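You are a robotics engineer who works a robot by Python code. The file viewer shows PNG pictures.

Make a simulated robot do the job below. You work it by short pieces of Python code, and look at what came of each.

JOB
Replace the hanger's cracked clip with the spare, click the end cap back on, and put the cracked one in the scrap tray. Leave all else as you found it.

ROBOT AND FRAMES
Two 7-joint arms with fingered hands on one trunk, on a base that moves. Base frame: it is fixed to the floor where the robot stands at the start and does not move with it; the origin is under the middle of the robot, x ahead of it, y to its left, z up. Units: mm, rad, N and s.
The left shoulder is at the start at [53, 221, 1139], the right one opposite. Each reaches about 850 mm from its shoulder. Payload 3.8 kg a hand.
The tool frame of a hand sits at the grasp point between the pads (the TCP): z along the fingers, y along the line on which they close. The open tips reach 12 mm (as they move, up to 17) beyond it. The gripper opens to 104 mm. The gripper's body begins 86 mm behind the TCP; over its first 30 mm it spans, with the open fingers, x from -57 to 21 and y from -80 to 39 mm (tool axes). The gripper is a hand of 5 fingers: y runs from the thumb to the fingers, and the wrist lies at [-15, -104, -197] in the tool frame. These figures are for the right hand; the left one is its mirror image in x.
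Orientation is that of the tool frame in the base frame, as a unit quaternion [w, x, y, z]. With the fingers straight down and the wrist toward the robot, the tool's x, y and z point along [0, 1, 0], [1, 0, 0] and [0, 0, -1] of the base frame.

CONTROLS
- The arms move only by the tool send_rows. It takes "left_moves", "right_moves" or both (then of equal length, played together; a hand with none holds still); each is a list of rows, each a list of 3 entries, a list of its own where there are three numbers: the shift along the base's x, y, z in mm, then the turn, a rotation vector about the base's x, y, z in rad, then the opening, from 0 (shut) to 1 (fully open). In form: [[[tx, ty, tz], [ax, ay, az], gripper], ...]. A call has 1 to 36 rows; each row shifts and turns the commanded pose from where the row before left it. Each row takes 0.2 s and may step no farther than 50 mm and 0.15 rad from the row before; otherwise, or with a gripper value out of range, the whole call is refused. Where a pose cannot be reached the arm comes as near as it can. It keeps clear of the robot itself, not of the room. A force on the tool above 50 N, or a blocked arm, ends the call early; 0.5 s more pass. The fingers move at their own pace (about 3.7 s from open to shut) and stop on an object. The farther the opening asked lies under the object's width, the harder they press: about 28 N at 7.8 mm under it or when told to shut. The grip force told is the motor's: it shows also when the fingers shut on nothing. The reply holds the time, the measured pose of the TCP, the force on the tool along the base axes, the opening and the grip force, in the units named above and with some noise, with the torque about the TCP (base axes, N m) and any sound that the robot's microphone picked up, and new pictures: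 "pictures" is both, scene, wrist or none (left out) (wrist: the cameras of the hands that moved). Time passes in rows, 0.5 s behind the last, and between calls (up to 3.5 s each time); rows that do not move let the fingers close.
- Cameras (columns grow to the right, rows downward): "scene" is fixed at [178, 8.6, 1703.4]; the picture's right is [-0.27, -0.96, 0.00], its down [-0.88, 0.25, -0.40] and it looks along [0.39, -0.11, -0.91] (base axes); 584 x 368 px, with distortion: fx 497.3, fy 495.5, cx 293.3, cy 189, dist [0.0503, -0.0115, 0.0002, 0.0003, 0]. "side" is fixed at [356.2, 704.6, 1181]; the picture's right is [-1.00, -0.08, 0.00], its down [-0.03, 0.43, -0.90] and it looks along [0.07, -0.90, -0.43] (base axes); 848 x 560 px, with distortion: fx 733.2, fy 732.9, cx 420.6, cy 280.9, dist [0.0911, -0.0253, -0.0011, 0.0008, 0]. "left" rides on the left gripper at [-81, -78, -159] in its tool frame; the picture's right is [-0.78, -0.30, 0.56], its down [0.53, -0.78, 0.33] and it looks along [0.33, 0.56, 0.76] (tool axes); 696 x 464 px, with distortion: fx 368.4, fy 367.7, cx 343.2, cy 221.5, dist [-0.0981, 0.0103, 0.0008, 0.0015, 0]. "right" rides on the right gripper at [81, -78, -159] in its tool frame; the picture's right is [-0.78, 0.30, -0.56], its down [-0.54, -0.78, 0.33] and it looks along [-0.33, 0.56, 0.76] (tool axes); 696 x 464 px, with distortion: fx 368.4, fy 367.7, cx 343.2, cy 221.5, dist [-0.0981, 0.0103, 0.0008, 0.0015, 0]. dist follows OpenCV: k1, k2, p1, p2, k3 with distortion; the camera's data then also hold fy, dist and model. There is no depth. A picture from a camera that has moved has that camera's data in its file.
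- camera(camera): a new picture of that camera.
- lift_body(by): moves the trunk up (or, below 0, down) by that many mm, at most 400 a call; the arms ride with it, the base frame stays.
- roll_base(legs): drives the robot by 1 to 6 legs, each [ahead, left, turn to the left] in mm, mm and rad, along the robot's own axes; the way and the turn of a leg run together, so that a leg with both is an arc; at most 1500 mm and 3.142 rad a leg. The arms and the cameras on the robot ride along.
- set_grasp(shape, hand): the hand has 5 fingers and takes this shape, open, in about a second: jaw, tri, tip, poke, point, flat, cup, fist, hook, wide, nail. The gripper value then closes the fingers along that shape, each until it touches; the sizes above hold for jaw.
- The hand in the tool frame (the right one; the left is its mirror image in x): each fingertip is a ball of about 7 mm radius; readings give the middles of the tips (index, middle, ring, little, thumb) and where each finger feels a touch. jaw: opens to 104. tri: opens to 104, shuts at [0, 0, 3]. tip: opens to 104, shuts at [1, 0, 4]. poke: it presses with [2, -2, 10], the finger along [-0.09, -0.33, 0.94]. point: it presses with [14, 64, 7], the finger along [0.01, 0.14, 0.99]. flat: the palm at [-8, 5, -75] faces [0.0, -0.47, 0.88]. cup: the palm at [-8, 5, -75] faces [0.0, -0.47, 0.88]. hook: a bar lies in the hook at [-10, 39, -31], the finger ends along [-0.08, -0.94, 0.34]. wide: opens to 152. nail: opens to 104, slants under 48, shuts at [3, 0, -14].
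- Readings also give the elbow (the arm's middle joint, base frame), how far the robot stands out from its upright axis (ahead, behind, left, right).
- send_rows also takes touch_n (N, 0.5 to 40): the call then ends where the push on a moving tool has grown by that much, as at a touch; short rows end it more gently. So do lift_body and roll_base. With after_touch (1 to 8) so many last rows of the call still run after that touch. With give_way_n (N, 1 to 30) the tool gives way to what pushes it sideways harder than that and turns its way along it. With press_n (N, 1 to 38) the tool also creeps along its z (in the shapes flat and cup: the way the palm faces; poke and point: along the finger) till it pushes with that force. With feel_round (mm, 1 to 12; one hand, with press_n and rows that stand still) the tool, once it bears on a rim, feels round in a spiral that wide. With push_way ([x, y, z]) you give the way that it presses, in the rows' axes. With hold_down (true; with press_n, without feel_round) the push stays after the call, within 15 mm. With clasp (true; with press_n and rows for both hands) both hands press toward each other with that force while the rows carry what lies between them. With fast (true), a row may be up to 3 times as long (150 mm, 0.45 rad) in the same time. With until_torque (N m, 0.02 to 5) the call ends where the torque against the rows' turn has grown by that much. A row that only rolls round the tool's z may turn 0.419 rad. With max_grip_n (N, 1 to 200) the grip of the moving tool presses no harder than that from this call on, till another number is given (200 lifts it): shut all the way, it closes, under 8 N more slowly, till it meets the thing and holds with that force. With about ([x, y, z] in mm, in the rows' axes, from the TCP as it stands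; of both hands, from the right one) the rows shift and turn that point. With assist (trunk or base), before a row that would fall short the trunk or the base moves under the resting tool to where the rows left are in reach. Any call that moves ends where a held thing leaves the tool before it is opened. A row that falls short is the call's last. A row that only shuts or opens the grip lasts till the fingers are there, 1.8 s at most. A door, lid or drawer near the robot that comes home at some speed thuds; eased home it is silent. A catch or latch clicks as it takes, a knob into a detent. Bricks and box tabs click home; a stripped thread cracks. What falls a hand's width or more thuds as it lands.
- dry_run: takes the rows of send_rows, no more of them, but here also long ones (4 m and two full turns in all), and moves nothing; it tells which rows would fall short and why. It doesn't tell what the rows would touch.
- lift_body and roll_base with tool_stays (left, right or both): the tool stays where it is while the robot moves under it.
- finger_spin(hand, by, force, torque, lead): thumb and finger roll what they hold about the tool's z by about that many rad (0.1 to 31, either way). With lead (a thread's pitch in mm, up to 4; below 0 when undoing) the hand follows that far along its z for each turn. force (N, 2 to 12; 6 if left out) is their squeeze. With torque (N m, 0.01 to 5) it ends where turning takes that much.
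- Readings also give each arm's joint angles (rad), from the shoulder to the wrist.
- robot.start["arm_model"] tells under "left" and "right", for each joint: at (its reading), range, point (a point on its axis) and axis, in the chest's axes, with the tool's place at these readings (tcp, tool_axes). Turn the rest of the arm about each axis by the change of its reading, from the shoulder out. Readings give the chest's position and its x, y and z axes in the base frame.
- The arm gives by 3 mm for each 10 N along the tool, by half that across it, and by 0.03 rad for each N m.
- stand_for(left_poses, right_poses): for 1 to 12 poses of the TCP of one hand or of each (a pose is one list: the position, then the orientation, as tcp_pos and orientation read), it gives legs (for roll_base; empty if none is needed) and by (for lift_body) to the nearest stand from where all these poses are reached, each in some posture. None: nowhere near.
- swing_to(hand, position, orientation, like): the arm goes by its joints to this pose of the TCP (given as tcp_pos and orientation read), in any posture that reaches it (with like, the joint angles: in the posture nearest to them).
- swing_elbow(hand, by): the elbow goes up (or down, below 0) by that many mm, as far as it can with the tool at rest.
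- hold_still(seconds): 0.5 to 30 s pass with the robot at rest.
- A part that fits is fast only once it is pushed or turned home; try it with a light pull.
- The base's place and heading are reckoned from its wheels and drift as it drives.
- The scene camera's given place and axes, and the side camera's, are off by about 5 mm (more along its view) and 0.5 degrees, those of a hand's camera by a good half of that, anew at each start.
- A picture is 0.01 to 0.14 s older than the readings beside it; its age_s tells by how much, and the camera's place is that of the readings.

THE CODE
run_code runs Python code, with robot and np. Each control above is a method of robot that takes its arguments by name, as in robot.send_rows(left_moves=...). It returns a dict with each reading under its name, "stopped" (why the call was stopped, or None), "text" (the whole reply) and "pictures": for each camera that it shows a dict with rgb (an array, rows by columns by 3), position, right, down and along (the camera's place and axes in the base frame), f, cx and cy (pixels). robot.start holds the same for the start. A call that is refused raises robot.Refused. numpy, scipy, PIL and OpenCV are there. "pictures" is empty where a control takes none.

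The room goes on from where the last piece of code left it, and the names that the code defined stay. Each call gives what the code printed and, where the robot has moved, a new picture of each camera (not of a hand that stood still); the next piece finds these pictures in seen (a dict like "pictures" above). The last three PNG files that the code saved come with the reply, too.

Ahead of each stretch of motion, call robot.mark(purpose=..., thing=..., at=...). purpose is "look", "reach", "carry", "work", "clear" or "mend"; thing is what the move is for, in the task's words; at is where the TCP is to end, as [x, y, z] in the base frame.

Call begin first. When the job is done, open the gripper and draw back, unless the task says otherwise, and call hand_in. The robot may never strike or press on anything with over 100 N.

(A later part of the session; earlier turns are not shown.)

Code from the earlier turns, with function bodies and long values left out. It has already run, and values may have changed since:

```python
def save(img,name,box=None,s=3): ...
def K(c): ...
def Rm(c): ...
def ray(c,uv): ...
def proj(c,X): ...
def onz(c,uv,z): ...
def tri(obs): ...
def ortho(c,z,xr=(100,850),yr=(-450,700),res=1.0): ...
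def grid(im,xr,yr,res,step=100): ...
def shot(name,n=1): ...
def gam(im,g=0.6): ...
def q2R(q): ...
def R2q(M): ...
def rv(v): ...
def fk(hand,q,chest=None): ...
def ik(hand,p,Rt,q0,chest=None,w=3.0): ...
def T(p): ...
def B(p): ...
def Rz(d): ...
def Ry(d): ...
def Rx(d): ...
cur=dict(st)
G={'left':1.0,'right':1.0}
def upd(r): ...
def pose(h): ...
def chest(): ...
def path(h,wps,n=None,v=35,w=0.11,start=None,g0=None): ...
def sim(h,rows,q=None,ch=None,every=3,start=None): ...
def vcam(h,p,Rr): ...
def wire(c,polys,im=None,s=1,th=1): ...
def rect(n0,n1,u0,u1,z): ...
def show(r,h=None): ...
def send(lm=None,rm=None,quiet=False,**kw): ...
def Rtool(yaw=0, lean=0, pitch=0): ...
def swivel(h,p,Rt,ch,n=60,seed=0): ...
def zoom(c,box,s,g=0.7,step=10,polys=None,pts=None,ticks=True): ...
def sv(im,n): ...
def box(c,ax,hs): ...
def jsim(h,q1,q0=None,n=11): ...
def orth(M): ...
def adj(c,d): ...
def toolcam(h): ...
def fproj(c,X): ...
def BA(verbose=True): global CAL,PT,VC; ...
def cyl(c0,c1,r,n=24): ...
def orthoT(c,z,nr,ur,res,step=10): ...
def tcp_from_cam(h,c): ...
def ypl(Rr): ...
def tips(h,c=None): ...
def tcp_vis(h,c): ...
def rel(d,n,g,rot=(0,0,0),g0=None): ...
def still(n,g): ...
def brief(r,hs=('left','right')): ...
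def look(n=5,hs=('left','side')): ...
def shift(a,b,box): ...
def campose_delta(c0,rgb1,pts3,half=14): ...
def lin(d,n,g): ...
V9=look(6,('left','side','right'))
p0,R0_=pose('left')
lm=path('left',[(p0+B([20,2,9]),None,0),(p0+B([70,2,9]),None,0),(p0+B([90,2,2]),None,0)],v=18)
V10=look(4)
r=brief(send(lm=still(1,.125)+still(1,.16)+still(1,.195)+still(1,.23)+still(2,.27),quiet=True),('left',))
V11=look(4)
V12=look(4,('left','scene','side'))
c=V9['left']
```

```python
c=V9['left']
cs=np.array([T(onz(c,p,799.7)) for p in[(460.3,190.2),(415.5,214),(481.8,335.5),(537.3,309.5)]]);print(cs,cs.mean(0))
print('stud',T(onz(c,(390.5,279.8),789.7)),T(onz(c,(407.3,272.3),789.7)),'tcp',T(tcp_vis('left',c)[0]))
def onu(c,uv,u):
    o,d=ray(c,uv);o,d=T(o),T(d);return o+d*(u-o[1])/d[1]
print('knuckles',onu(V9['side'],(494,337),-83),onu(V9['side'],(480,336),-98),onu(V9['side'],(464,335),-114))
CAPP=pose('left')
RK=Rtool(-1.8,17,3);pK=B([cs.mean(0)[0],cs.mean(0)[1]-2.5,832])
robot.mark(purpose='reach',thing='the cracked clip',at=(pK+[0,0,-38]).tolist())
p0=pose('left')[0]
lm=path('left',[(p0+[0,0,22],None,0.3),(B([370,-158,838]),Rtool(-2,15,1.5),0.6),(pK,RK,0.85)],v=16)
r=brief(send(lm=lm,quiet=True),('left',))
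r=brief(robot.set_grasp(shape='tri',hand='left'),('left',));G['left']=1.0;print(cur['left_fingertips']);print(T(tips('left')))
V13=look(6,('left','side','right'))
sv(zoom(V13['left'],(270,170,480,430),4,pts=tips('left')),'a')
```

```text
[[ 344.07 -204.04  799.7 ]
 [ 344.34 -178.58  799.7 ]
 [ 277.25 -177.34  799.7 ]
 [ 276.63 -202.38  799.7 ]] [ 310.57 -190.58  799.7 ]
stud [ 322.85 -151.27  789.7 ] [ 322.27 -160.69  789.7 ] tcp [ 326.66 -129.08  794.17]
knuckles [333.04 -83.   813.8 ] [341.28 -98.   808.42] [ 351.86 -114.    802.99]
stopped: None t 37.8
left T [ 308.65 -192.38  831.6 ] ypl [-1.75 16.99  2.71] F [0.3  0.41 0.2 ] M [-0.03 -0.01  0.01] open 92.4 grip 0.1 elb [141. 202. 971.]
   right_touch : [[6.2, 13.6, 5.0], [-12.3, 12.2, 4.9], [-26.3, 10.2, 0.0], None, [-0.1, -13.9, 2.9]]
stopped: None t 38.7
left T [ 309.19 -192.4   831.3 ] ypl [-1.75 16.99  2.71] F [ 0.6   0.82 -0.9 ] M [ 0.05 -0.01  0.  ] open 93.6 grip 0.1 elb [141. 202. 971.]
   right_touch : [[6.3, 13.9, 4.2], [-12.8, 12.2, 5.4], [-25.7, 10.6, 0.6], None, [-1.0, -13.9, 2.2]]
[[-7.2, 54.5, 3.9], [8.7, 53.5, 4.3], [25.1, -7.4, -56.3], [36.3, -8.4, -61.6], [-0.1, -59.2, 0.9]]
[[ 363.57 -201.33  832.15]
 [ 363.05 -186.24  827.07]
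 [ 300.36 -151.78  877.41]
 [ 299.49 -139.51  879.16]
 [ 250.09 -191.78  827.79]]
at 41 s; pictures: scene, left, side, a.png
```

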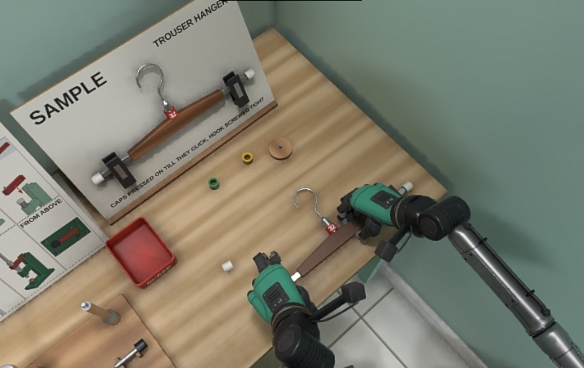

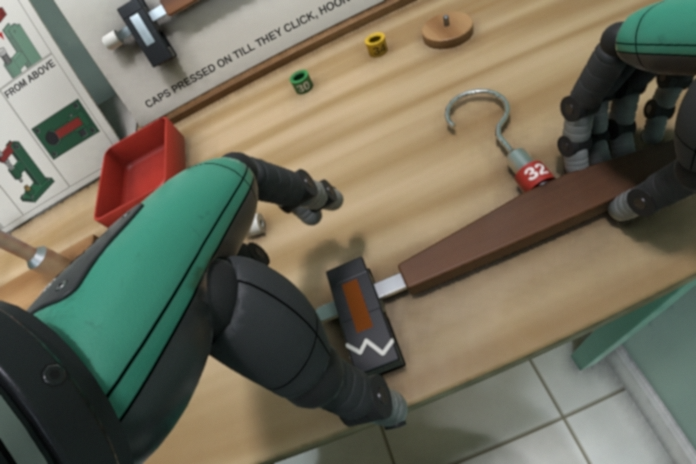

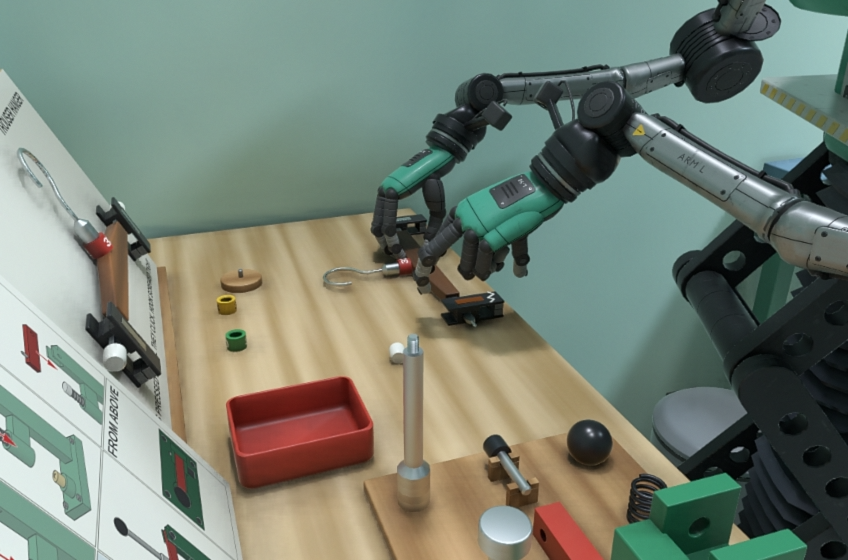

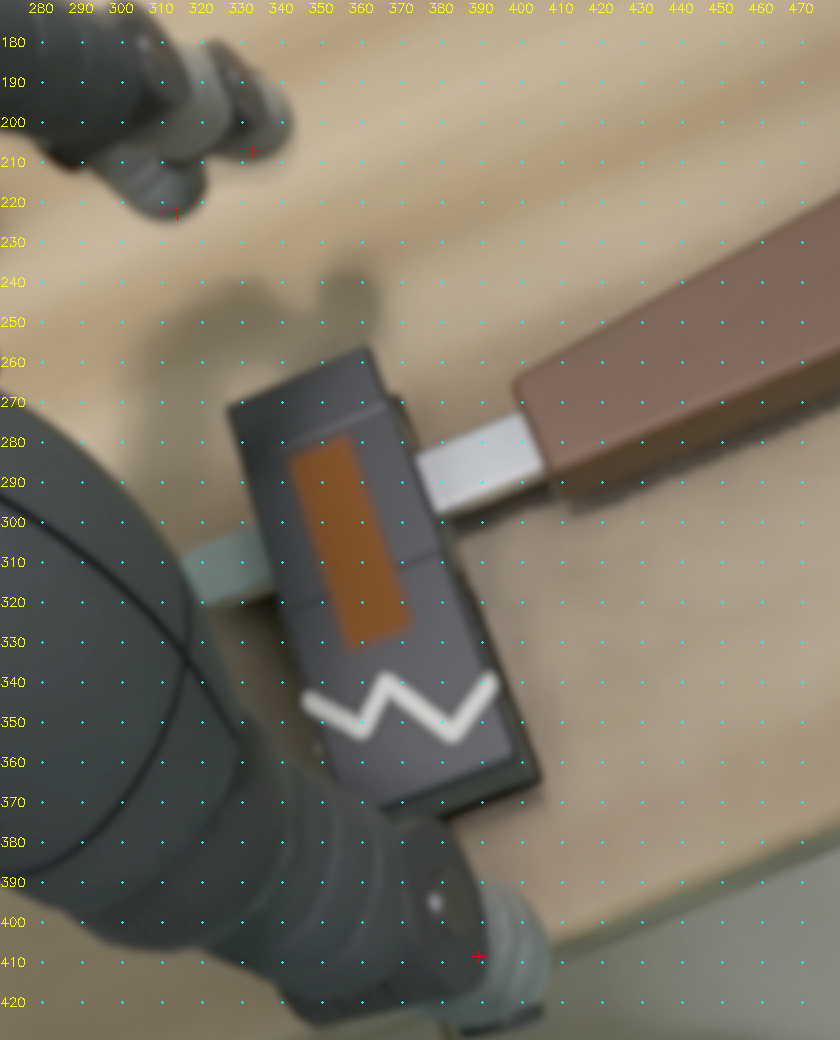

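```python
c=V13['left'];pv,Rv=tcp_vis('left',c);print(T(pv),ypl(Rv))
cs=np.array([T(onz(c,p,799.7)) for p in[(362,255.5),(325.8,271),(398,358.5)]]);print(cs,(cs[1]+cs[2])/2-T(pv))
sv(zoom(V13['side'],(380,190,545,370),6),'a')
print('cap',T(onz(V13['side'],(396.5,352.5),788)),T(onz(V11['left'],(353.5,288),788)))
```

```text
[ 309.46 -192.62  832.09] [-1.79 17.05  2.75]
[[ 343.88 -203.57  799.7 ]
 [ 344.61 -177.97  799.7 ]
 [ 275.98 -200.61  799.7 ]] [  0.84   3.33 -32.39]
cap [ 420.35 -128.44  788.  ] [ 418.81 -129.89  788.  ]
at 41 s; pictures: a.png
```

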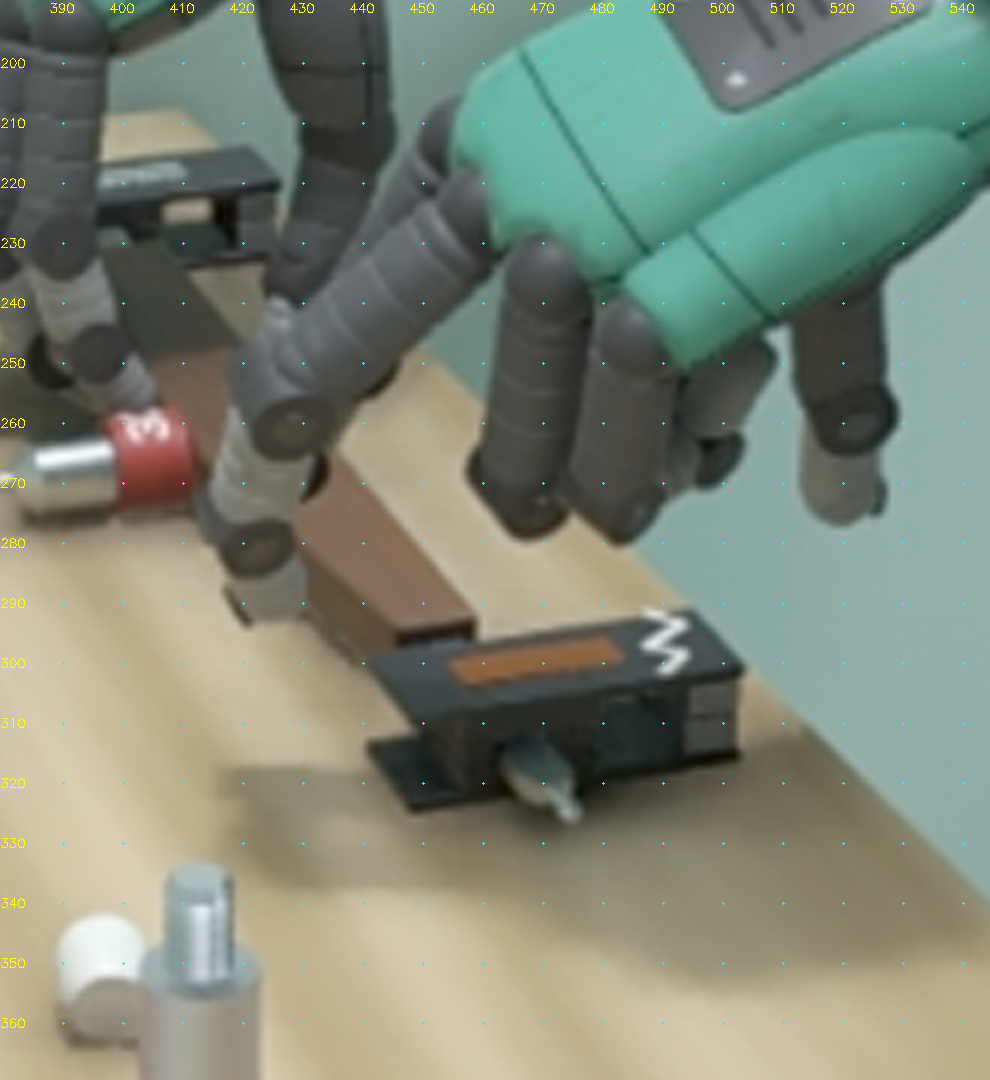

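```python
r=brief(send(lm=rel([1.2,0.3,-38.3],6,0.8,g0=0.9),touch_n=4,quiet=True),('left',));print(cur['left_fingertips']);print(T(tips('left')))
V14=look(5,('left','side','right'))
sv(np.hstack([zoom(V14['left'],(280,190,450,400),4,pts=tips('left')),zoom(V14['side'],(410,260,540,365),8,pts=tips('left'))]),'a')
```

```text
stopped: None t 45.5
left T [ 310.13 -192.51  793.9 ] ypl [-1.72 16.96  2.55] F [-1.5   0.58  2.  ] M [0.01 0.13 0.03] open 85.9 grip 12.8 elb [138. 203. 971.]
   left_touch : [None, None, None, None, [6.2, -53.5, 10.2]]
   right_touch : [[6.2, 14.1, 4.0], [-9.9, 12.1, 2.4], [-26.9, 10.7, 1.4], None, [-0.2, -14.1, 2.8]]
[[-8.1, 50.4, 4.1], [8.5, 47.2, 4.1], [25.1, -7.4, -56.3], [36.3, -8.4, -61.6], [-0.5, -47.6, 3.0]]
[[ 360.39 -202.31  794.49]
 [ 357.67 -186.38  789.51]
 [ 301.45 -151.91  840.06]
 [ 300.58 -139.64  841.82]
 [ 262.68 -193.05  789.15]]
at 45 s; pictures: scene, left, side, a.png
```

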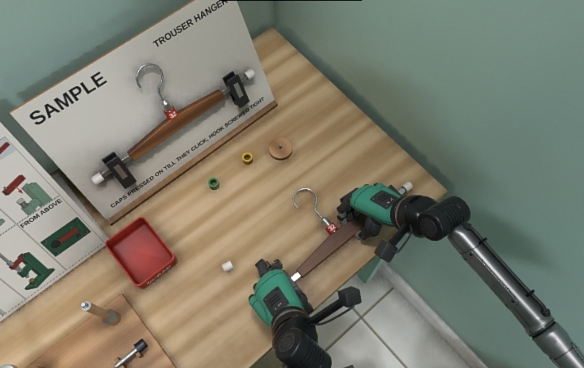

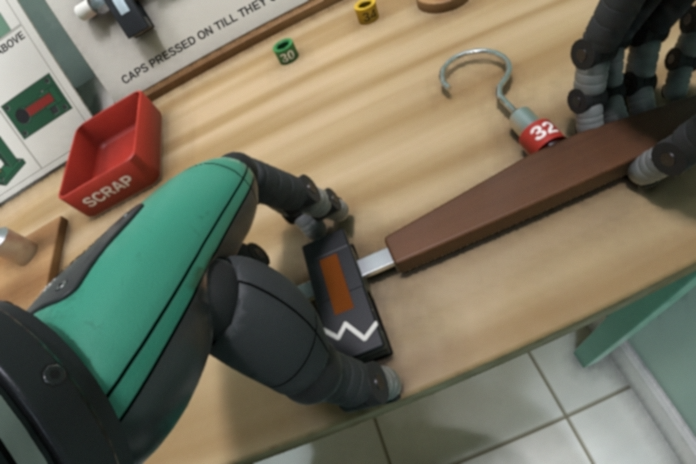

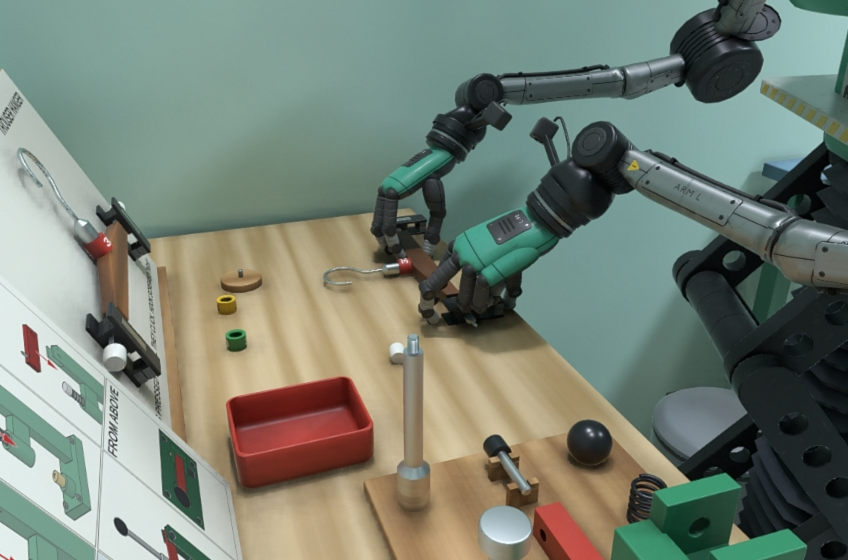

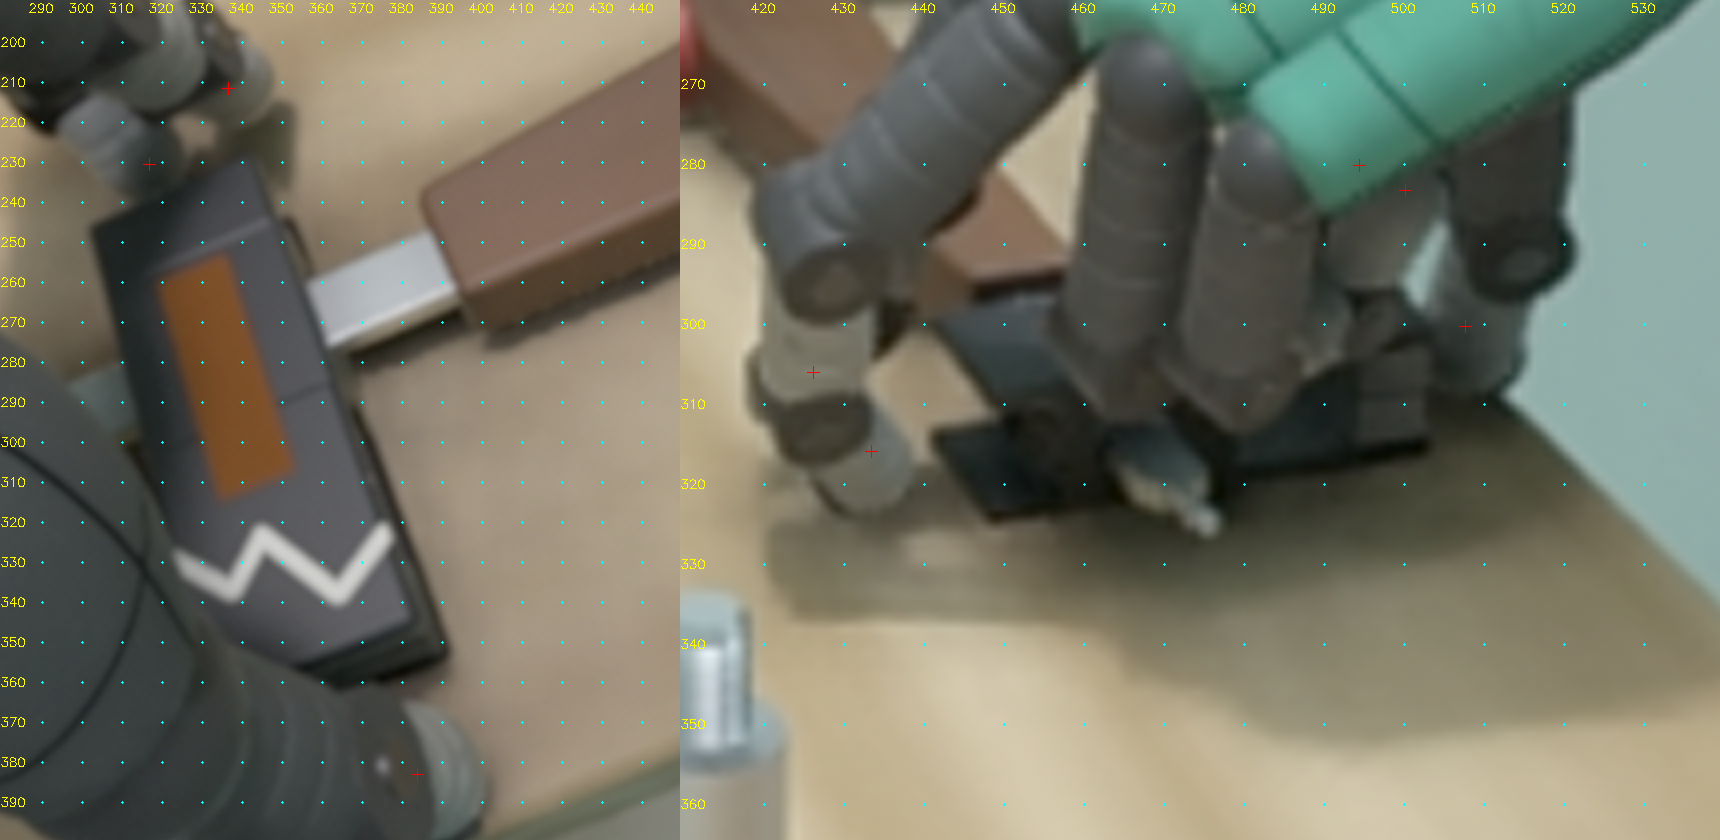

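```python
r=brief(send(lm=rel([0,2.5,1.7],2,0.8)+still(1,0.7)+still(3,0.0),max_grip_n=14,quiet=True));print(cur['left_fingertips']);print(T(tips('left')))
V15=look(5,('left','side','right'))
sv(np.hstack([zoom(V15['left'],(280,190,450,400),4,pts=tips('left')),zoom(V15['side'],(410,260,540,365),8,pts=tips('left'))]),'a')
print(shift(V14['right']['rgb'],V15['right']['rgb'],(62,148,115,205)))
```

```text
stopped: None t 48.6
left T [ 311.2  -189.47  794.7 ] ypl [-1.51 16.86  3.29] F [-0.01  0.45  0.2 ] M [0.04 0.   0.  ] open 59.7 grip 14.0 elb [138. 205. 975.]
right T [ 321.18 -357.3   794.3 ] ypl [ -0.91 -12.98   1.83] F [-0.84 -0.16  0.6 ] M [-0.03  0.03  0.02] open 18.2 grip 27.5 elb [-112. -360. 1018.]
   left_mean force : [-0.03, -0.09, 0.2]
   left_touch : [[-9.3, 33.0, 1.9], [7.0, 34.4, 8.9], None, None, [0.4, -33.9, 3.6]]
   right_mean force : [0.17, 0.04, 0.47]
   right_touch : [[6.0, 14.1, 3.8], [-10.2, 11.8, 2.9], [-27.4, 10.2, 2.0], None, [0.0, -13.9, 3.1]]
[[-7.9, 36.7, 3.7], [8.9, 34.2, 4.5], [23.6, -6.3, -62.0], [35.5, -7.6, -67.9], [0.2, -38.7, 2.7]]
[[ 347.82 -198.46  795.47]
 [ 345.79 -182.6   789.7 ]
 [ 302.42 -148.8   846.75]
 [ 301.13 -135.68  848.86]
 [ 272.7  -189.7   789.94]]
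[ 0.21 -0.5   0.99]
at 49 s; pictures: scene, left, side, a.png
```

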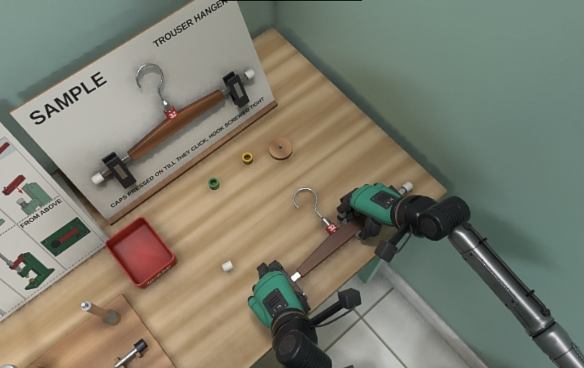

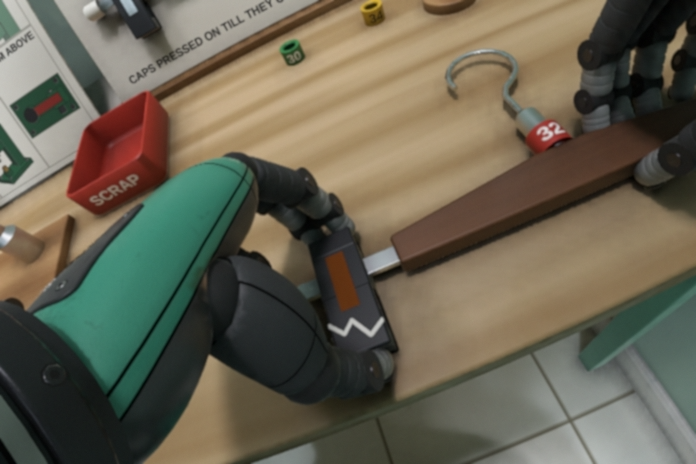

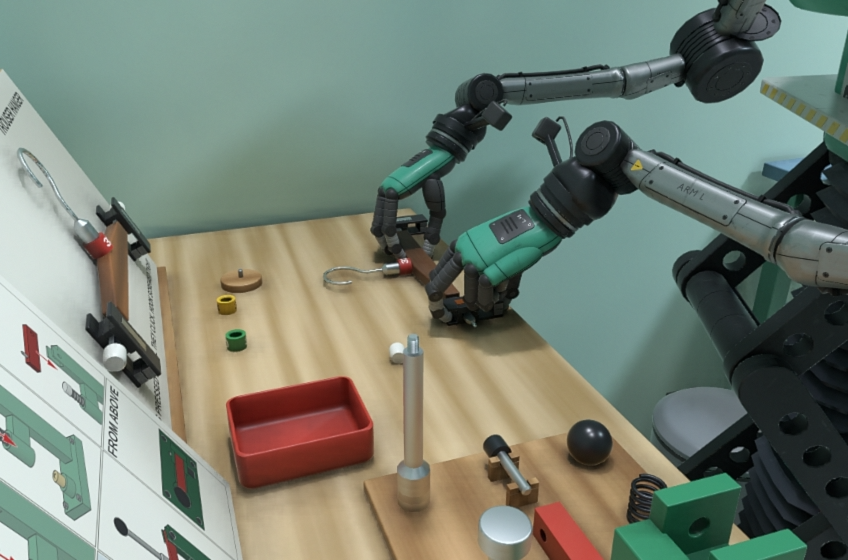

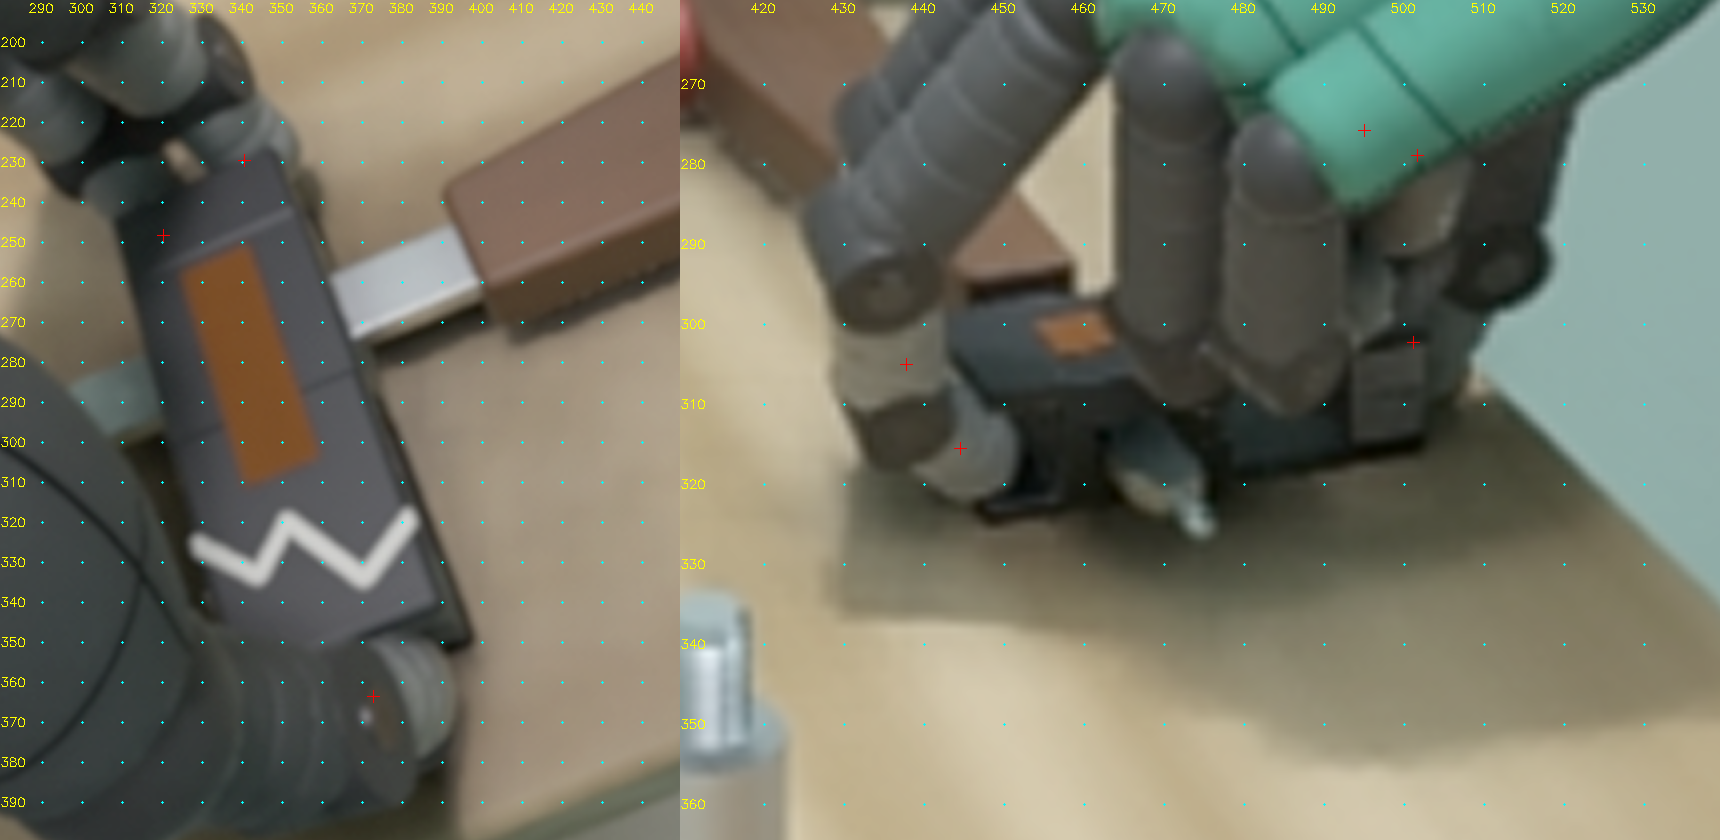

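```python
YH=-1.7;AX=np.array([-np.sin(np.radians(YH)),np.cos(np.radians(YH)),0])
CLIP_ON=pose('left');QCLIP=np.array(cur['left_joint angles'])
robot.mark(purpose='work',thing='slide the cracked clip off the bar',at=(CLIP_ON[0]+B(AX*62)).tolist())
r=brief(send(lm=lin(AX*3,2,0)+lin(AX*59,17,0),touch_n=10,quiet=True));print(T(tips('left')))
V16=look(6,('left','side','right','scene'))
sv(np.hstack([zoom(V16['left'],(280,190,500,400),4,pts=tips('left')),zoom(V16['side'],(420,270,550,375),8)]),'a')
print(shift(V15['right']['rgb'],V16['right']['rgb'],(70,148,115,205)),shift(V15['left']['rgb'],V16['left']['rgb'],(322,245,352,340)))
```

```text
stopped: None t 52.8
left T [ 312.53 -127.24  796.1 ] ypl [-1.4  16.94  3.18] F [0.  0.  0.4] M [-0.02 -0.    0.02] open 59.0 grip 14.3 elb [134. 269. 985.]
right T [ 321.18 -357.3   794.1 ] ypl [ -0.74 -12.88   1.91] F [-0.36 -1.26 -0.2 ] M [ 0.02  0.01 -0.02] open 18.0 grip 28.1 elb [-112. -360. 1018.]
   left_touch : [[-9.3, 33.1, 1.4], [6.5, 32.4, 8.0], None, None, [0.1, -34.0, 3.0]]
   right_touch : [[5.6, 14.2, 4.0], [-10.3, 12.3, 3.2], [-26.7, 9.6, 0.6], None, [-0.7, -14.3, 2.7]]
[[ 349.08 -136.8   796.48]
 [ 346.94 -121.61  791.93]
 [ 304.58  -84.01  850.53]
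 [ 304.48  -71.69  852.52]
 [ 274.02 -127.52  791.41]]
[1.42 2.95 0.82] [-0.49  0.2   0.98]
at 53 s; pictures: scene, left, side, a.png
```

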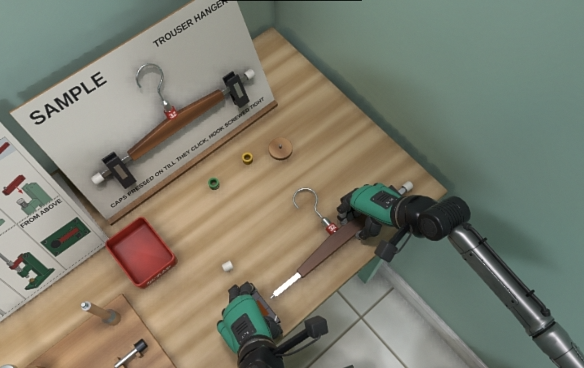

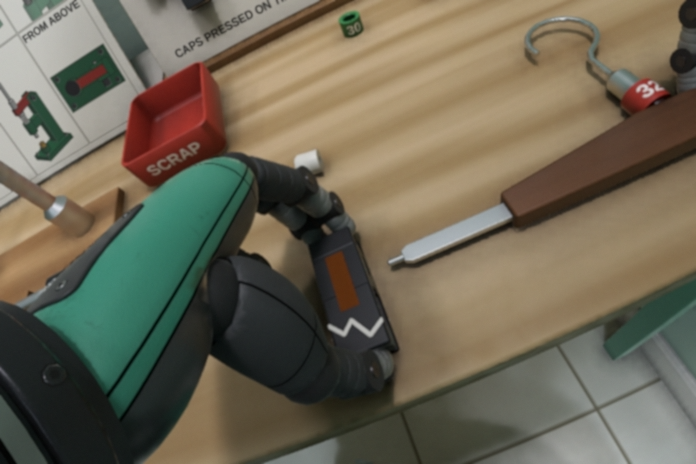

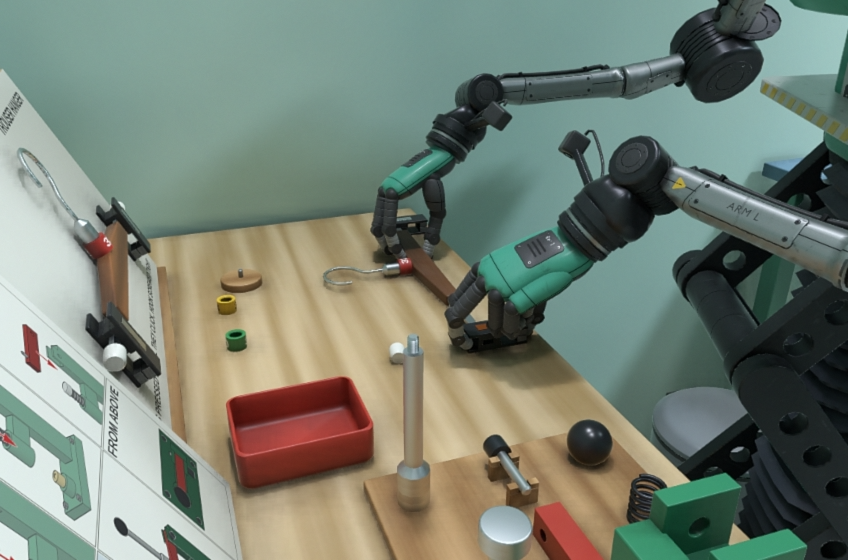

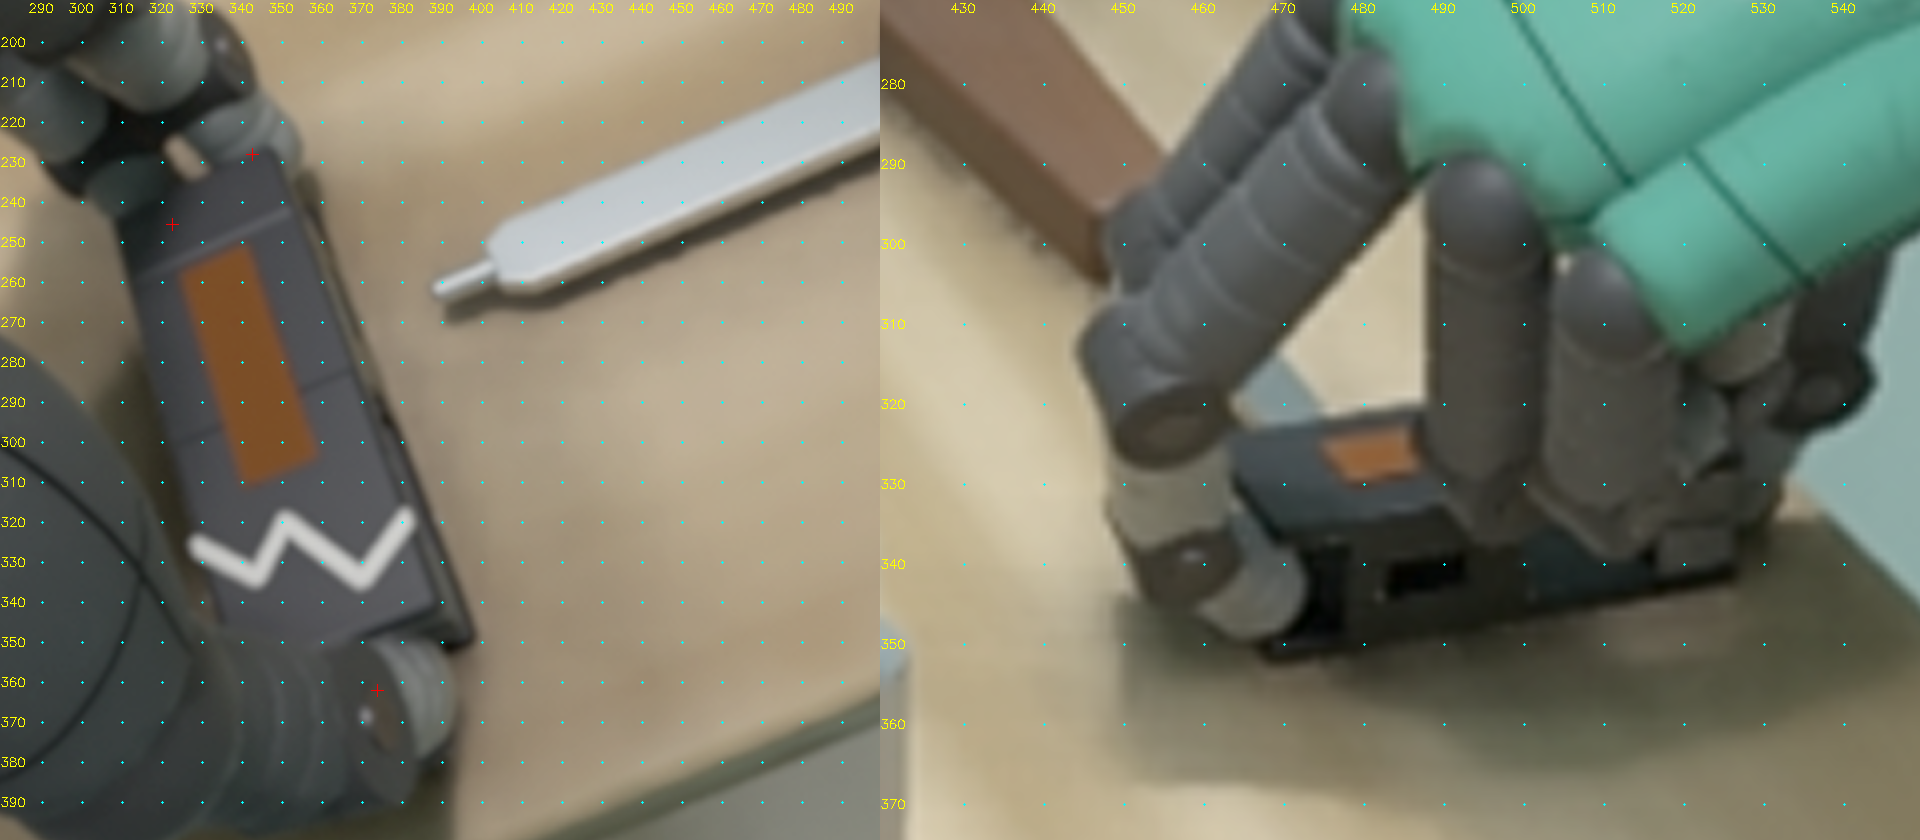

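```python
pol=[(rect(490,603,-76,16,815),(255,255,0)),(rect(490,603,-76,16,780),(0,255,255))]
sv(np.hstack([zoom(V16['left'],(110,50,240,200),5,polys=pol),zoom(VC['D'],(215,360,385,510),5,polys=pol)]),'a')
sv(np.hstack([orthoT(VC['S'],815,(470,620),(-100,40),0.25),orthoT(VC['D'],815,(470,620),(-100,40),0.25),orthoT(V16['left'],815,(470,620),(-100,40),0.25)]),'b')
p=T(pose('left')[0]);c=V16['side']
for n,uv,du in[('mid DIP back',(449.5,340),12),('mid PIP back',(444.5,314),17),('mid PIP knob',(451,322),25),('thumb IP back',(544,317),8),('ring kn',(496,337.5),33),('little kn',(512,339),48)]: print(n,onu(c,uv,p[1]+du)-p)
sv(orthoT(V16['scene'],850,(220,390),(-170,-30),0.2),'c');print(p)
```

```text
mid DIP back [54.83 12.    3.36]
mid PIP back [62.82 17.   37.58]
mid PIP knob [58.98 25.   31.92]
thumb IP back [-55.68   8.     7.71]
ring kn [12.64 33.    9.45]
little kn [ 2.4  48.   13.89]
[ 312.53 -127.24  796.1 ]
at 53 s; pictures: a.png, b.png, c.png
```

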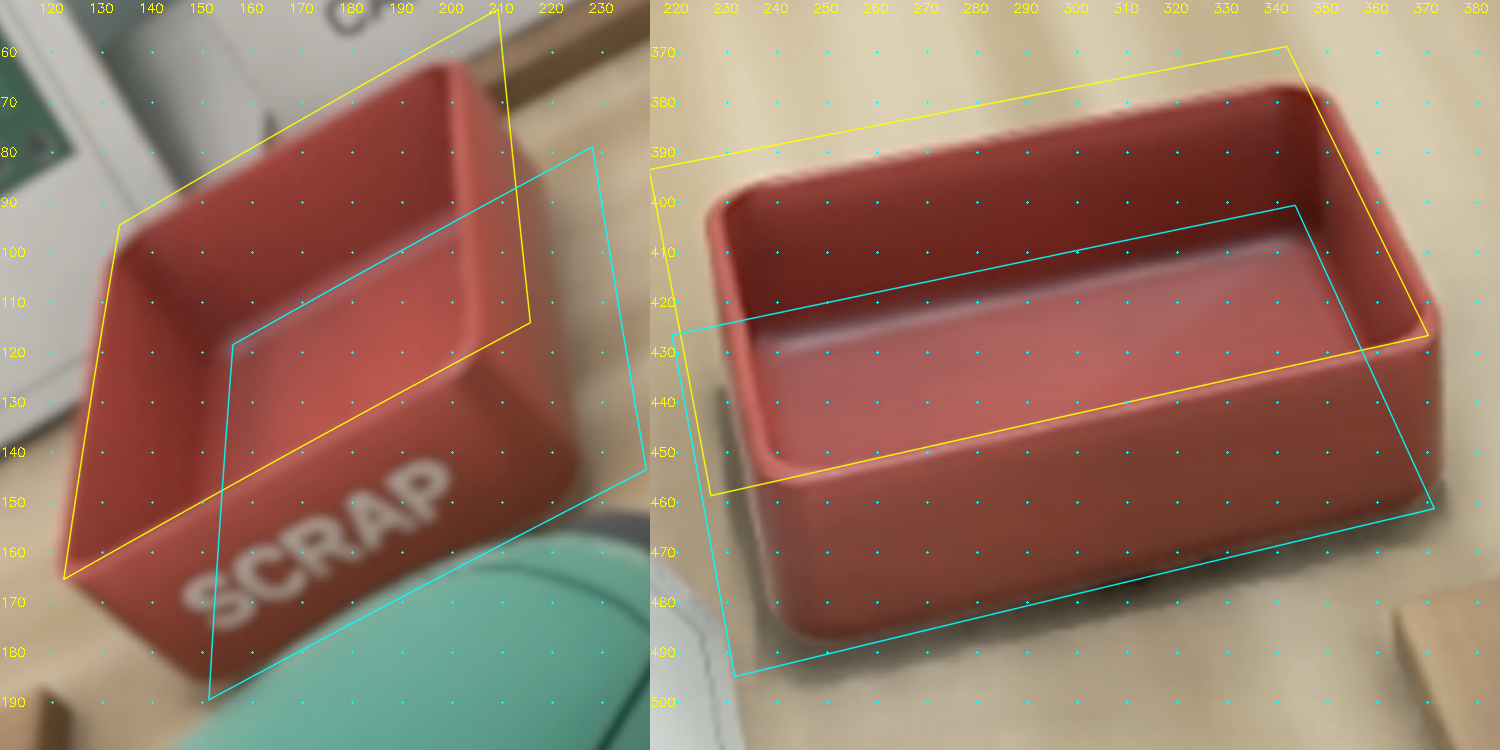

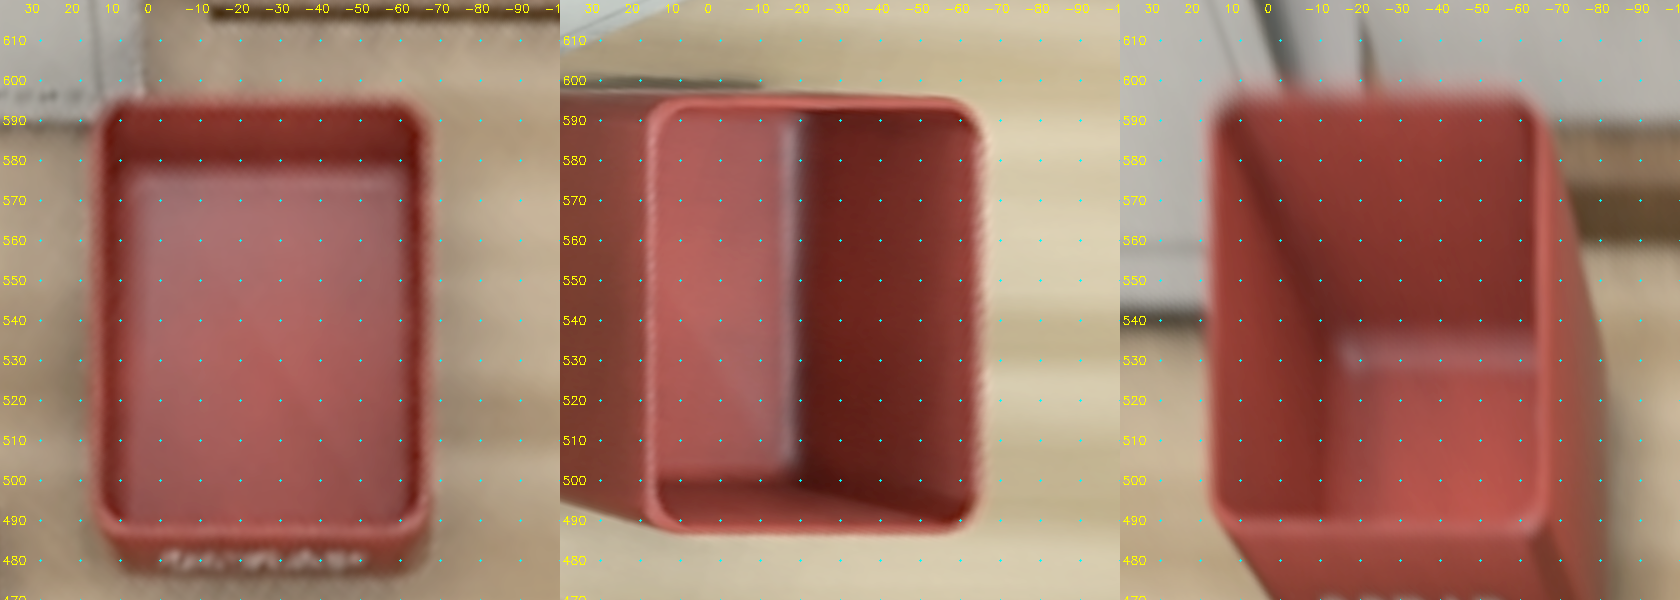

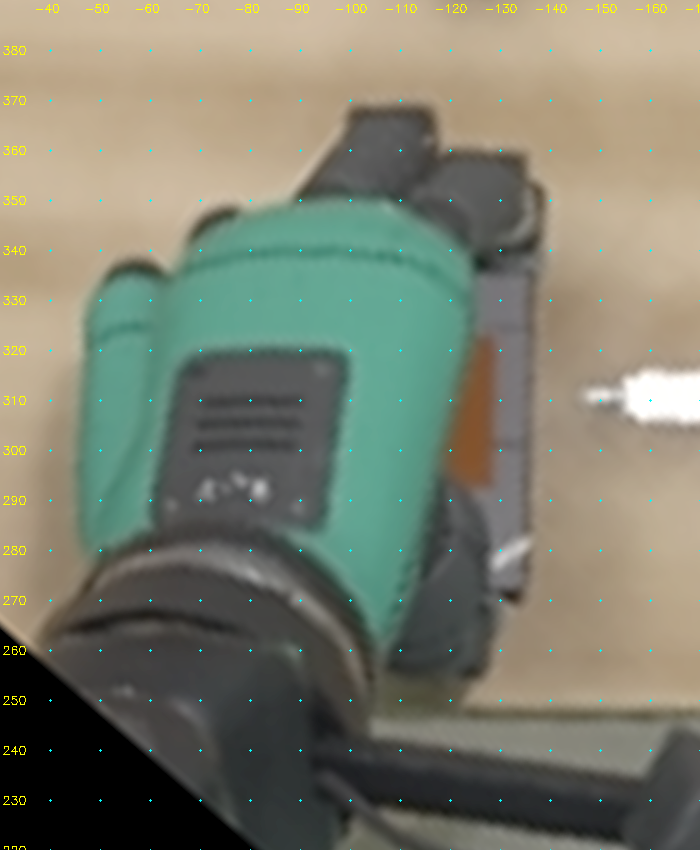

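```python
CLIP_OFF=pose('left')
RTr=Rtool(0,8,0);pT=B([540,-36,820])
p0=pose('left')[0]
lm=path('left',[(p0+B([8,4,28]),None,0),(B([440,-75,856]),Rtool(-1,12,1.5),0),(B([530,-39,852]),RTr,0),(B([540,-36,838]),RTr,0)],v=26)
d=robot.dry_run(left_moves=lm+lin([0,0,-18],4,0))['text'];print(d)
robot.mark(purpose='carry',thing='the cracked clip to the scrap tray',at=pT.tolist())
if d.startswith('every'):
    r=brief(send(lm=lm,quiet=True),('left',))
    if r['stopped'] is None: r=brief(send(lm=lin([0,0,-19],7,0),touch_n=2,quiet=True),('left',))
V17=look(6,('left','side','right','scene'))
sv(np.hstack([zoom(V17['left'],(240,170,460,420),4),zoom(V17['side'],(200,290,400,490),5)]),'a')
```

```text
every row is in reach
left fingertips at the last pose, as now bent (base frame): [[543.0, 199.0, 816.0], [533.0, 213.0, 814.0], [487.0, 221.0, 880.0], [481.0, 232.0, 883.0], [470.0, 176.0, 816.0]]
stopped: None t 55.8
left T [540.31 -37.4  837.4 ] ypl [-0.37  7.98 -0.31] F [-0.87 -0.7  -0.6 ] M [-0.03  0.   -0.01] open 58.9 grip 13.9 elb [ 247.  275. 1019.]
   left_touch : [[-8.1, 33.2, 1.2], [7.0, 32.4, 8.2], None, None, [0.6, -33.7, 3.3]]
   right_touch : [[5.7, 14.2, 3.8], [-11.4, 12.5, 2.9], [-26.6, 10.7, -0.3], None, [0.2, -14.6, 3.0]]
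stopped: None t 57.7
left T [539.91 -36.11 817.6 ] ypl [-0.37  7.98 -0.31] F [-0.55  0.25  0.4 ] M [0.01 0.04 0.  ] open 59.0 grip 14.1 elb [ 241.  272. 1015.]
   left_touch : [[-8.3, 32.9, 1.1], [6.7, 32.6, 9.3], None, None, [0.1, -34.3, 2.7]]
   right_touch : [[6.0, 13.8, 3.5], [-10.7, 12.2, 2.2], [-27.5, 9.9, -0.2], None, [0.1, -13.4, 3.1]]
at 58 s; pictures: scene, left, side, a.png
```

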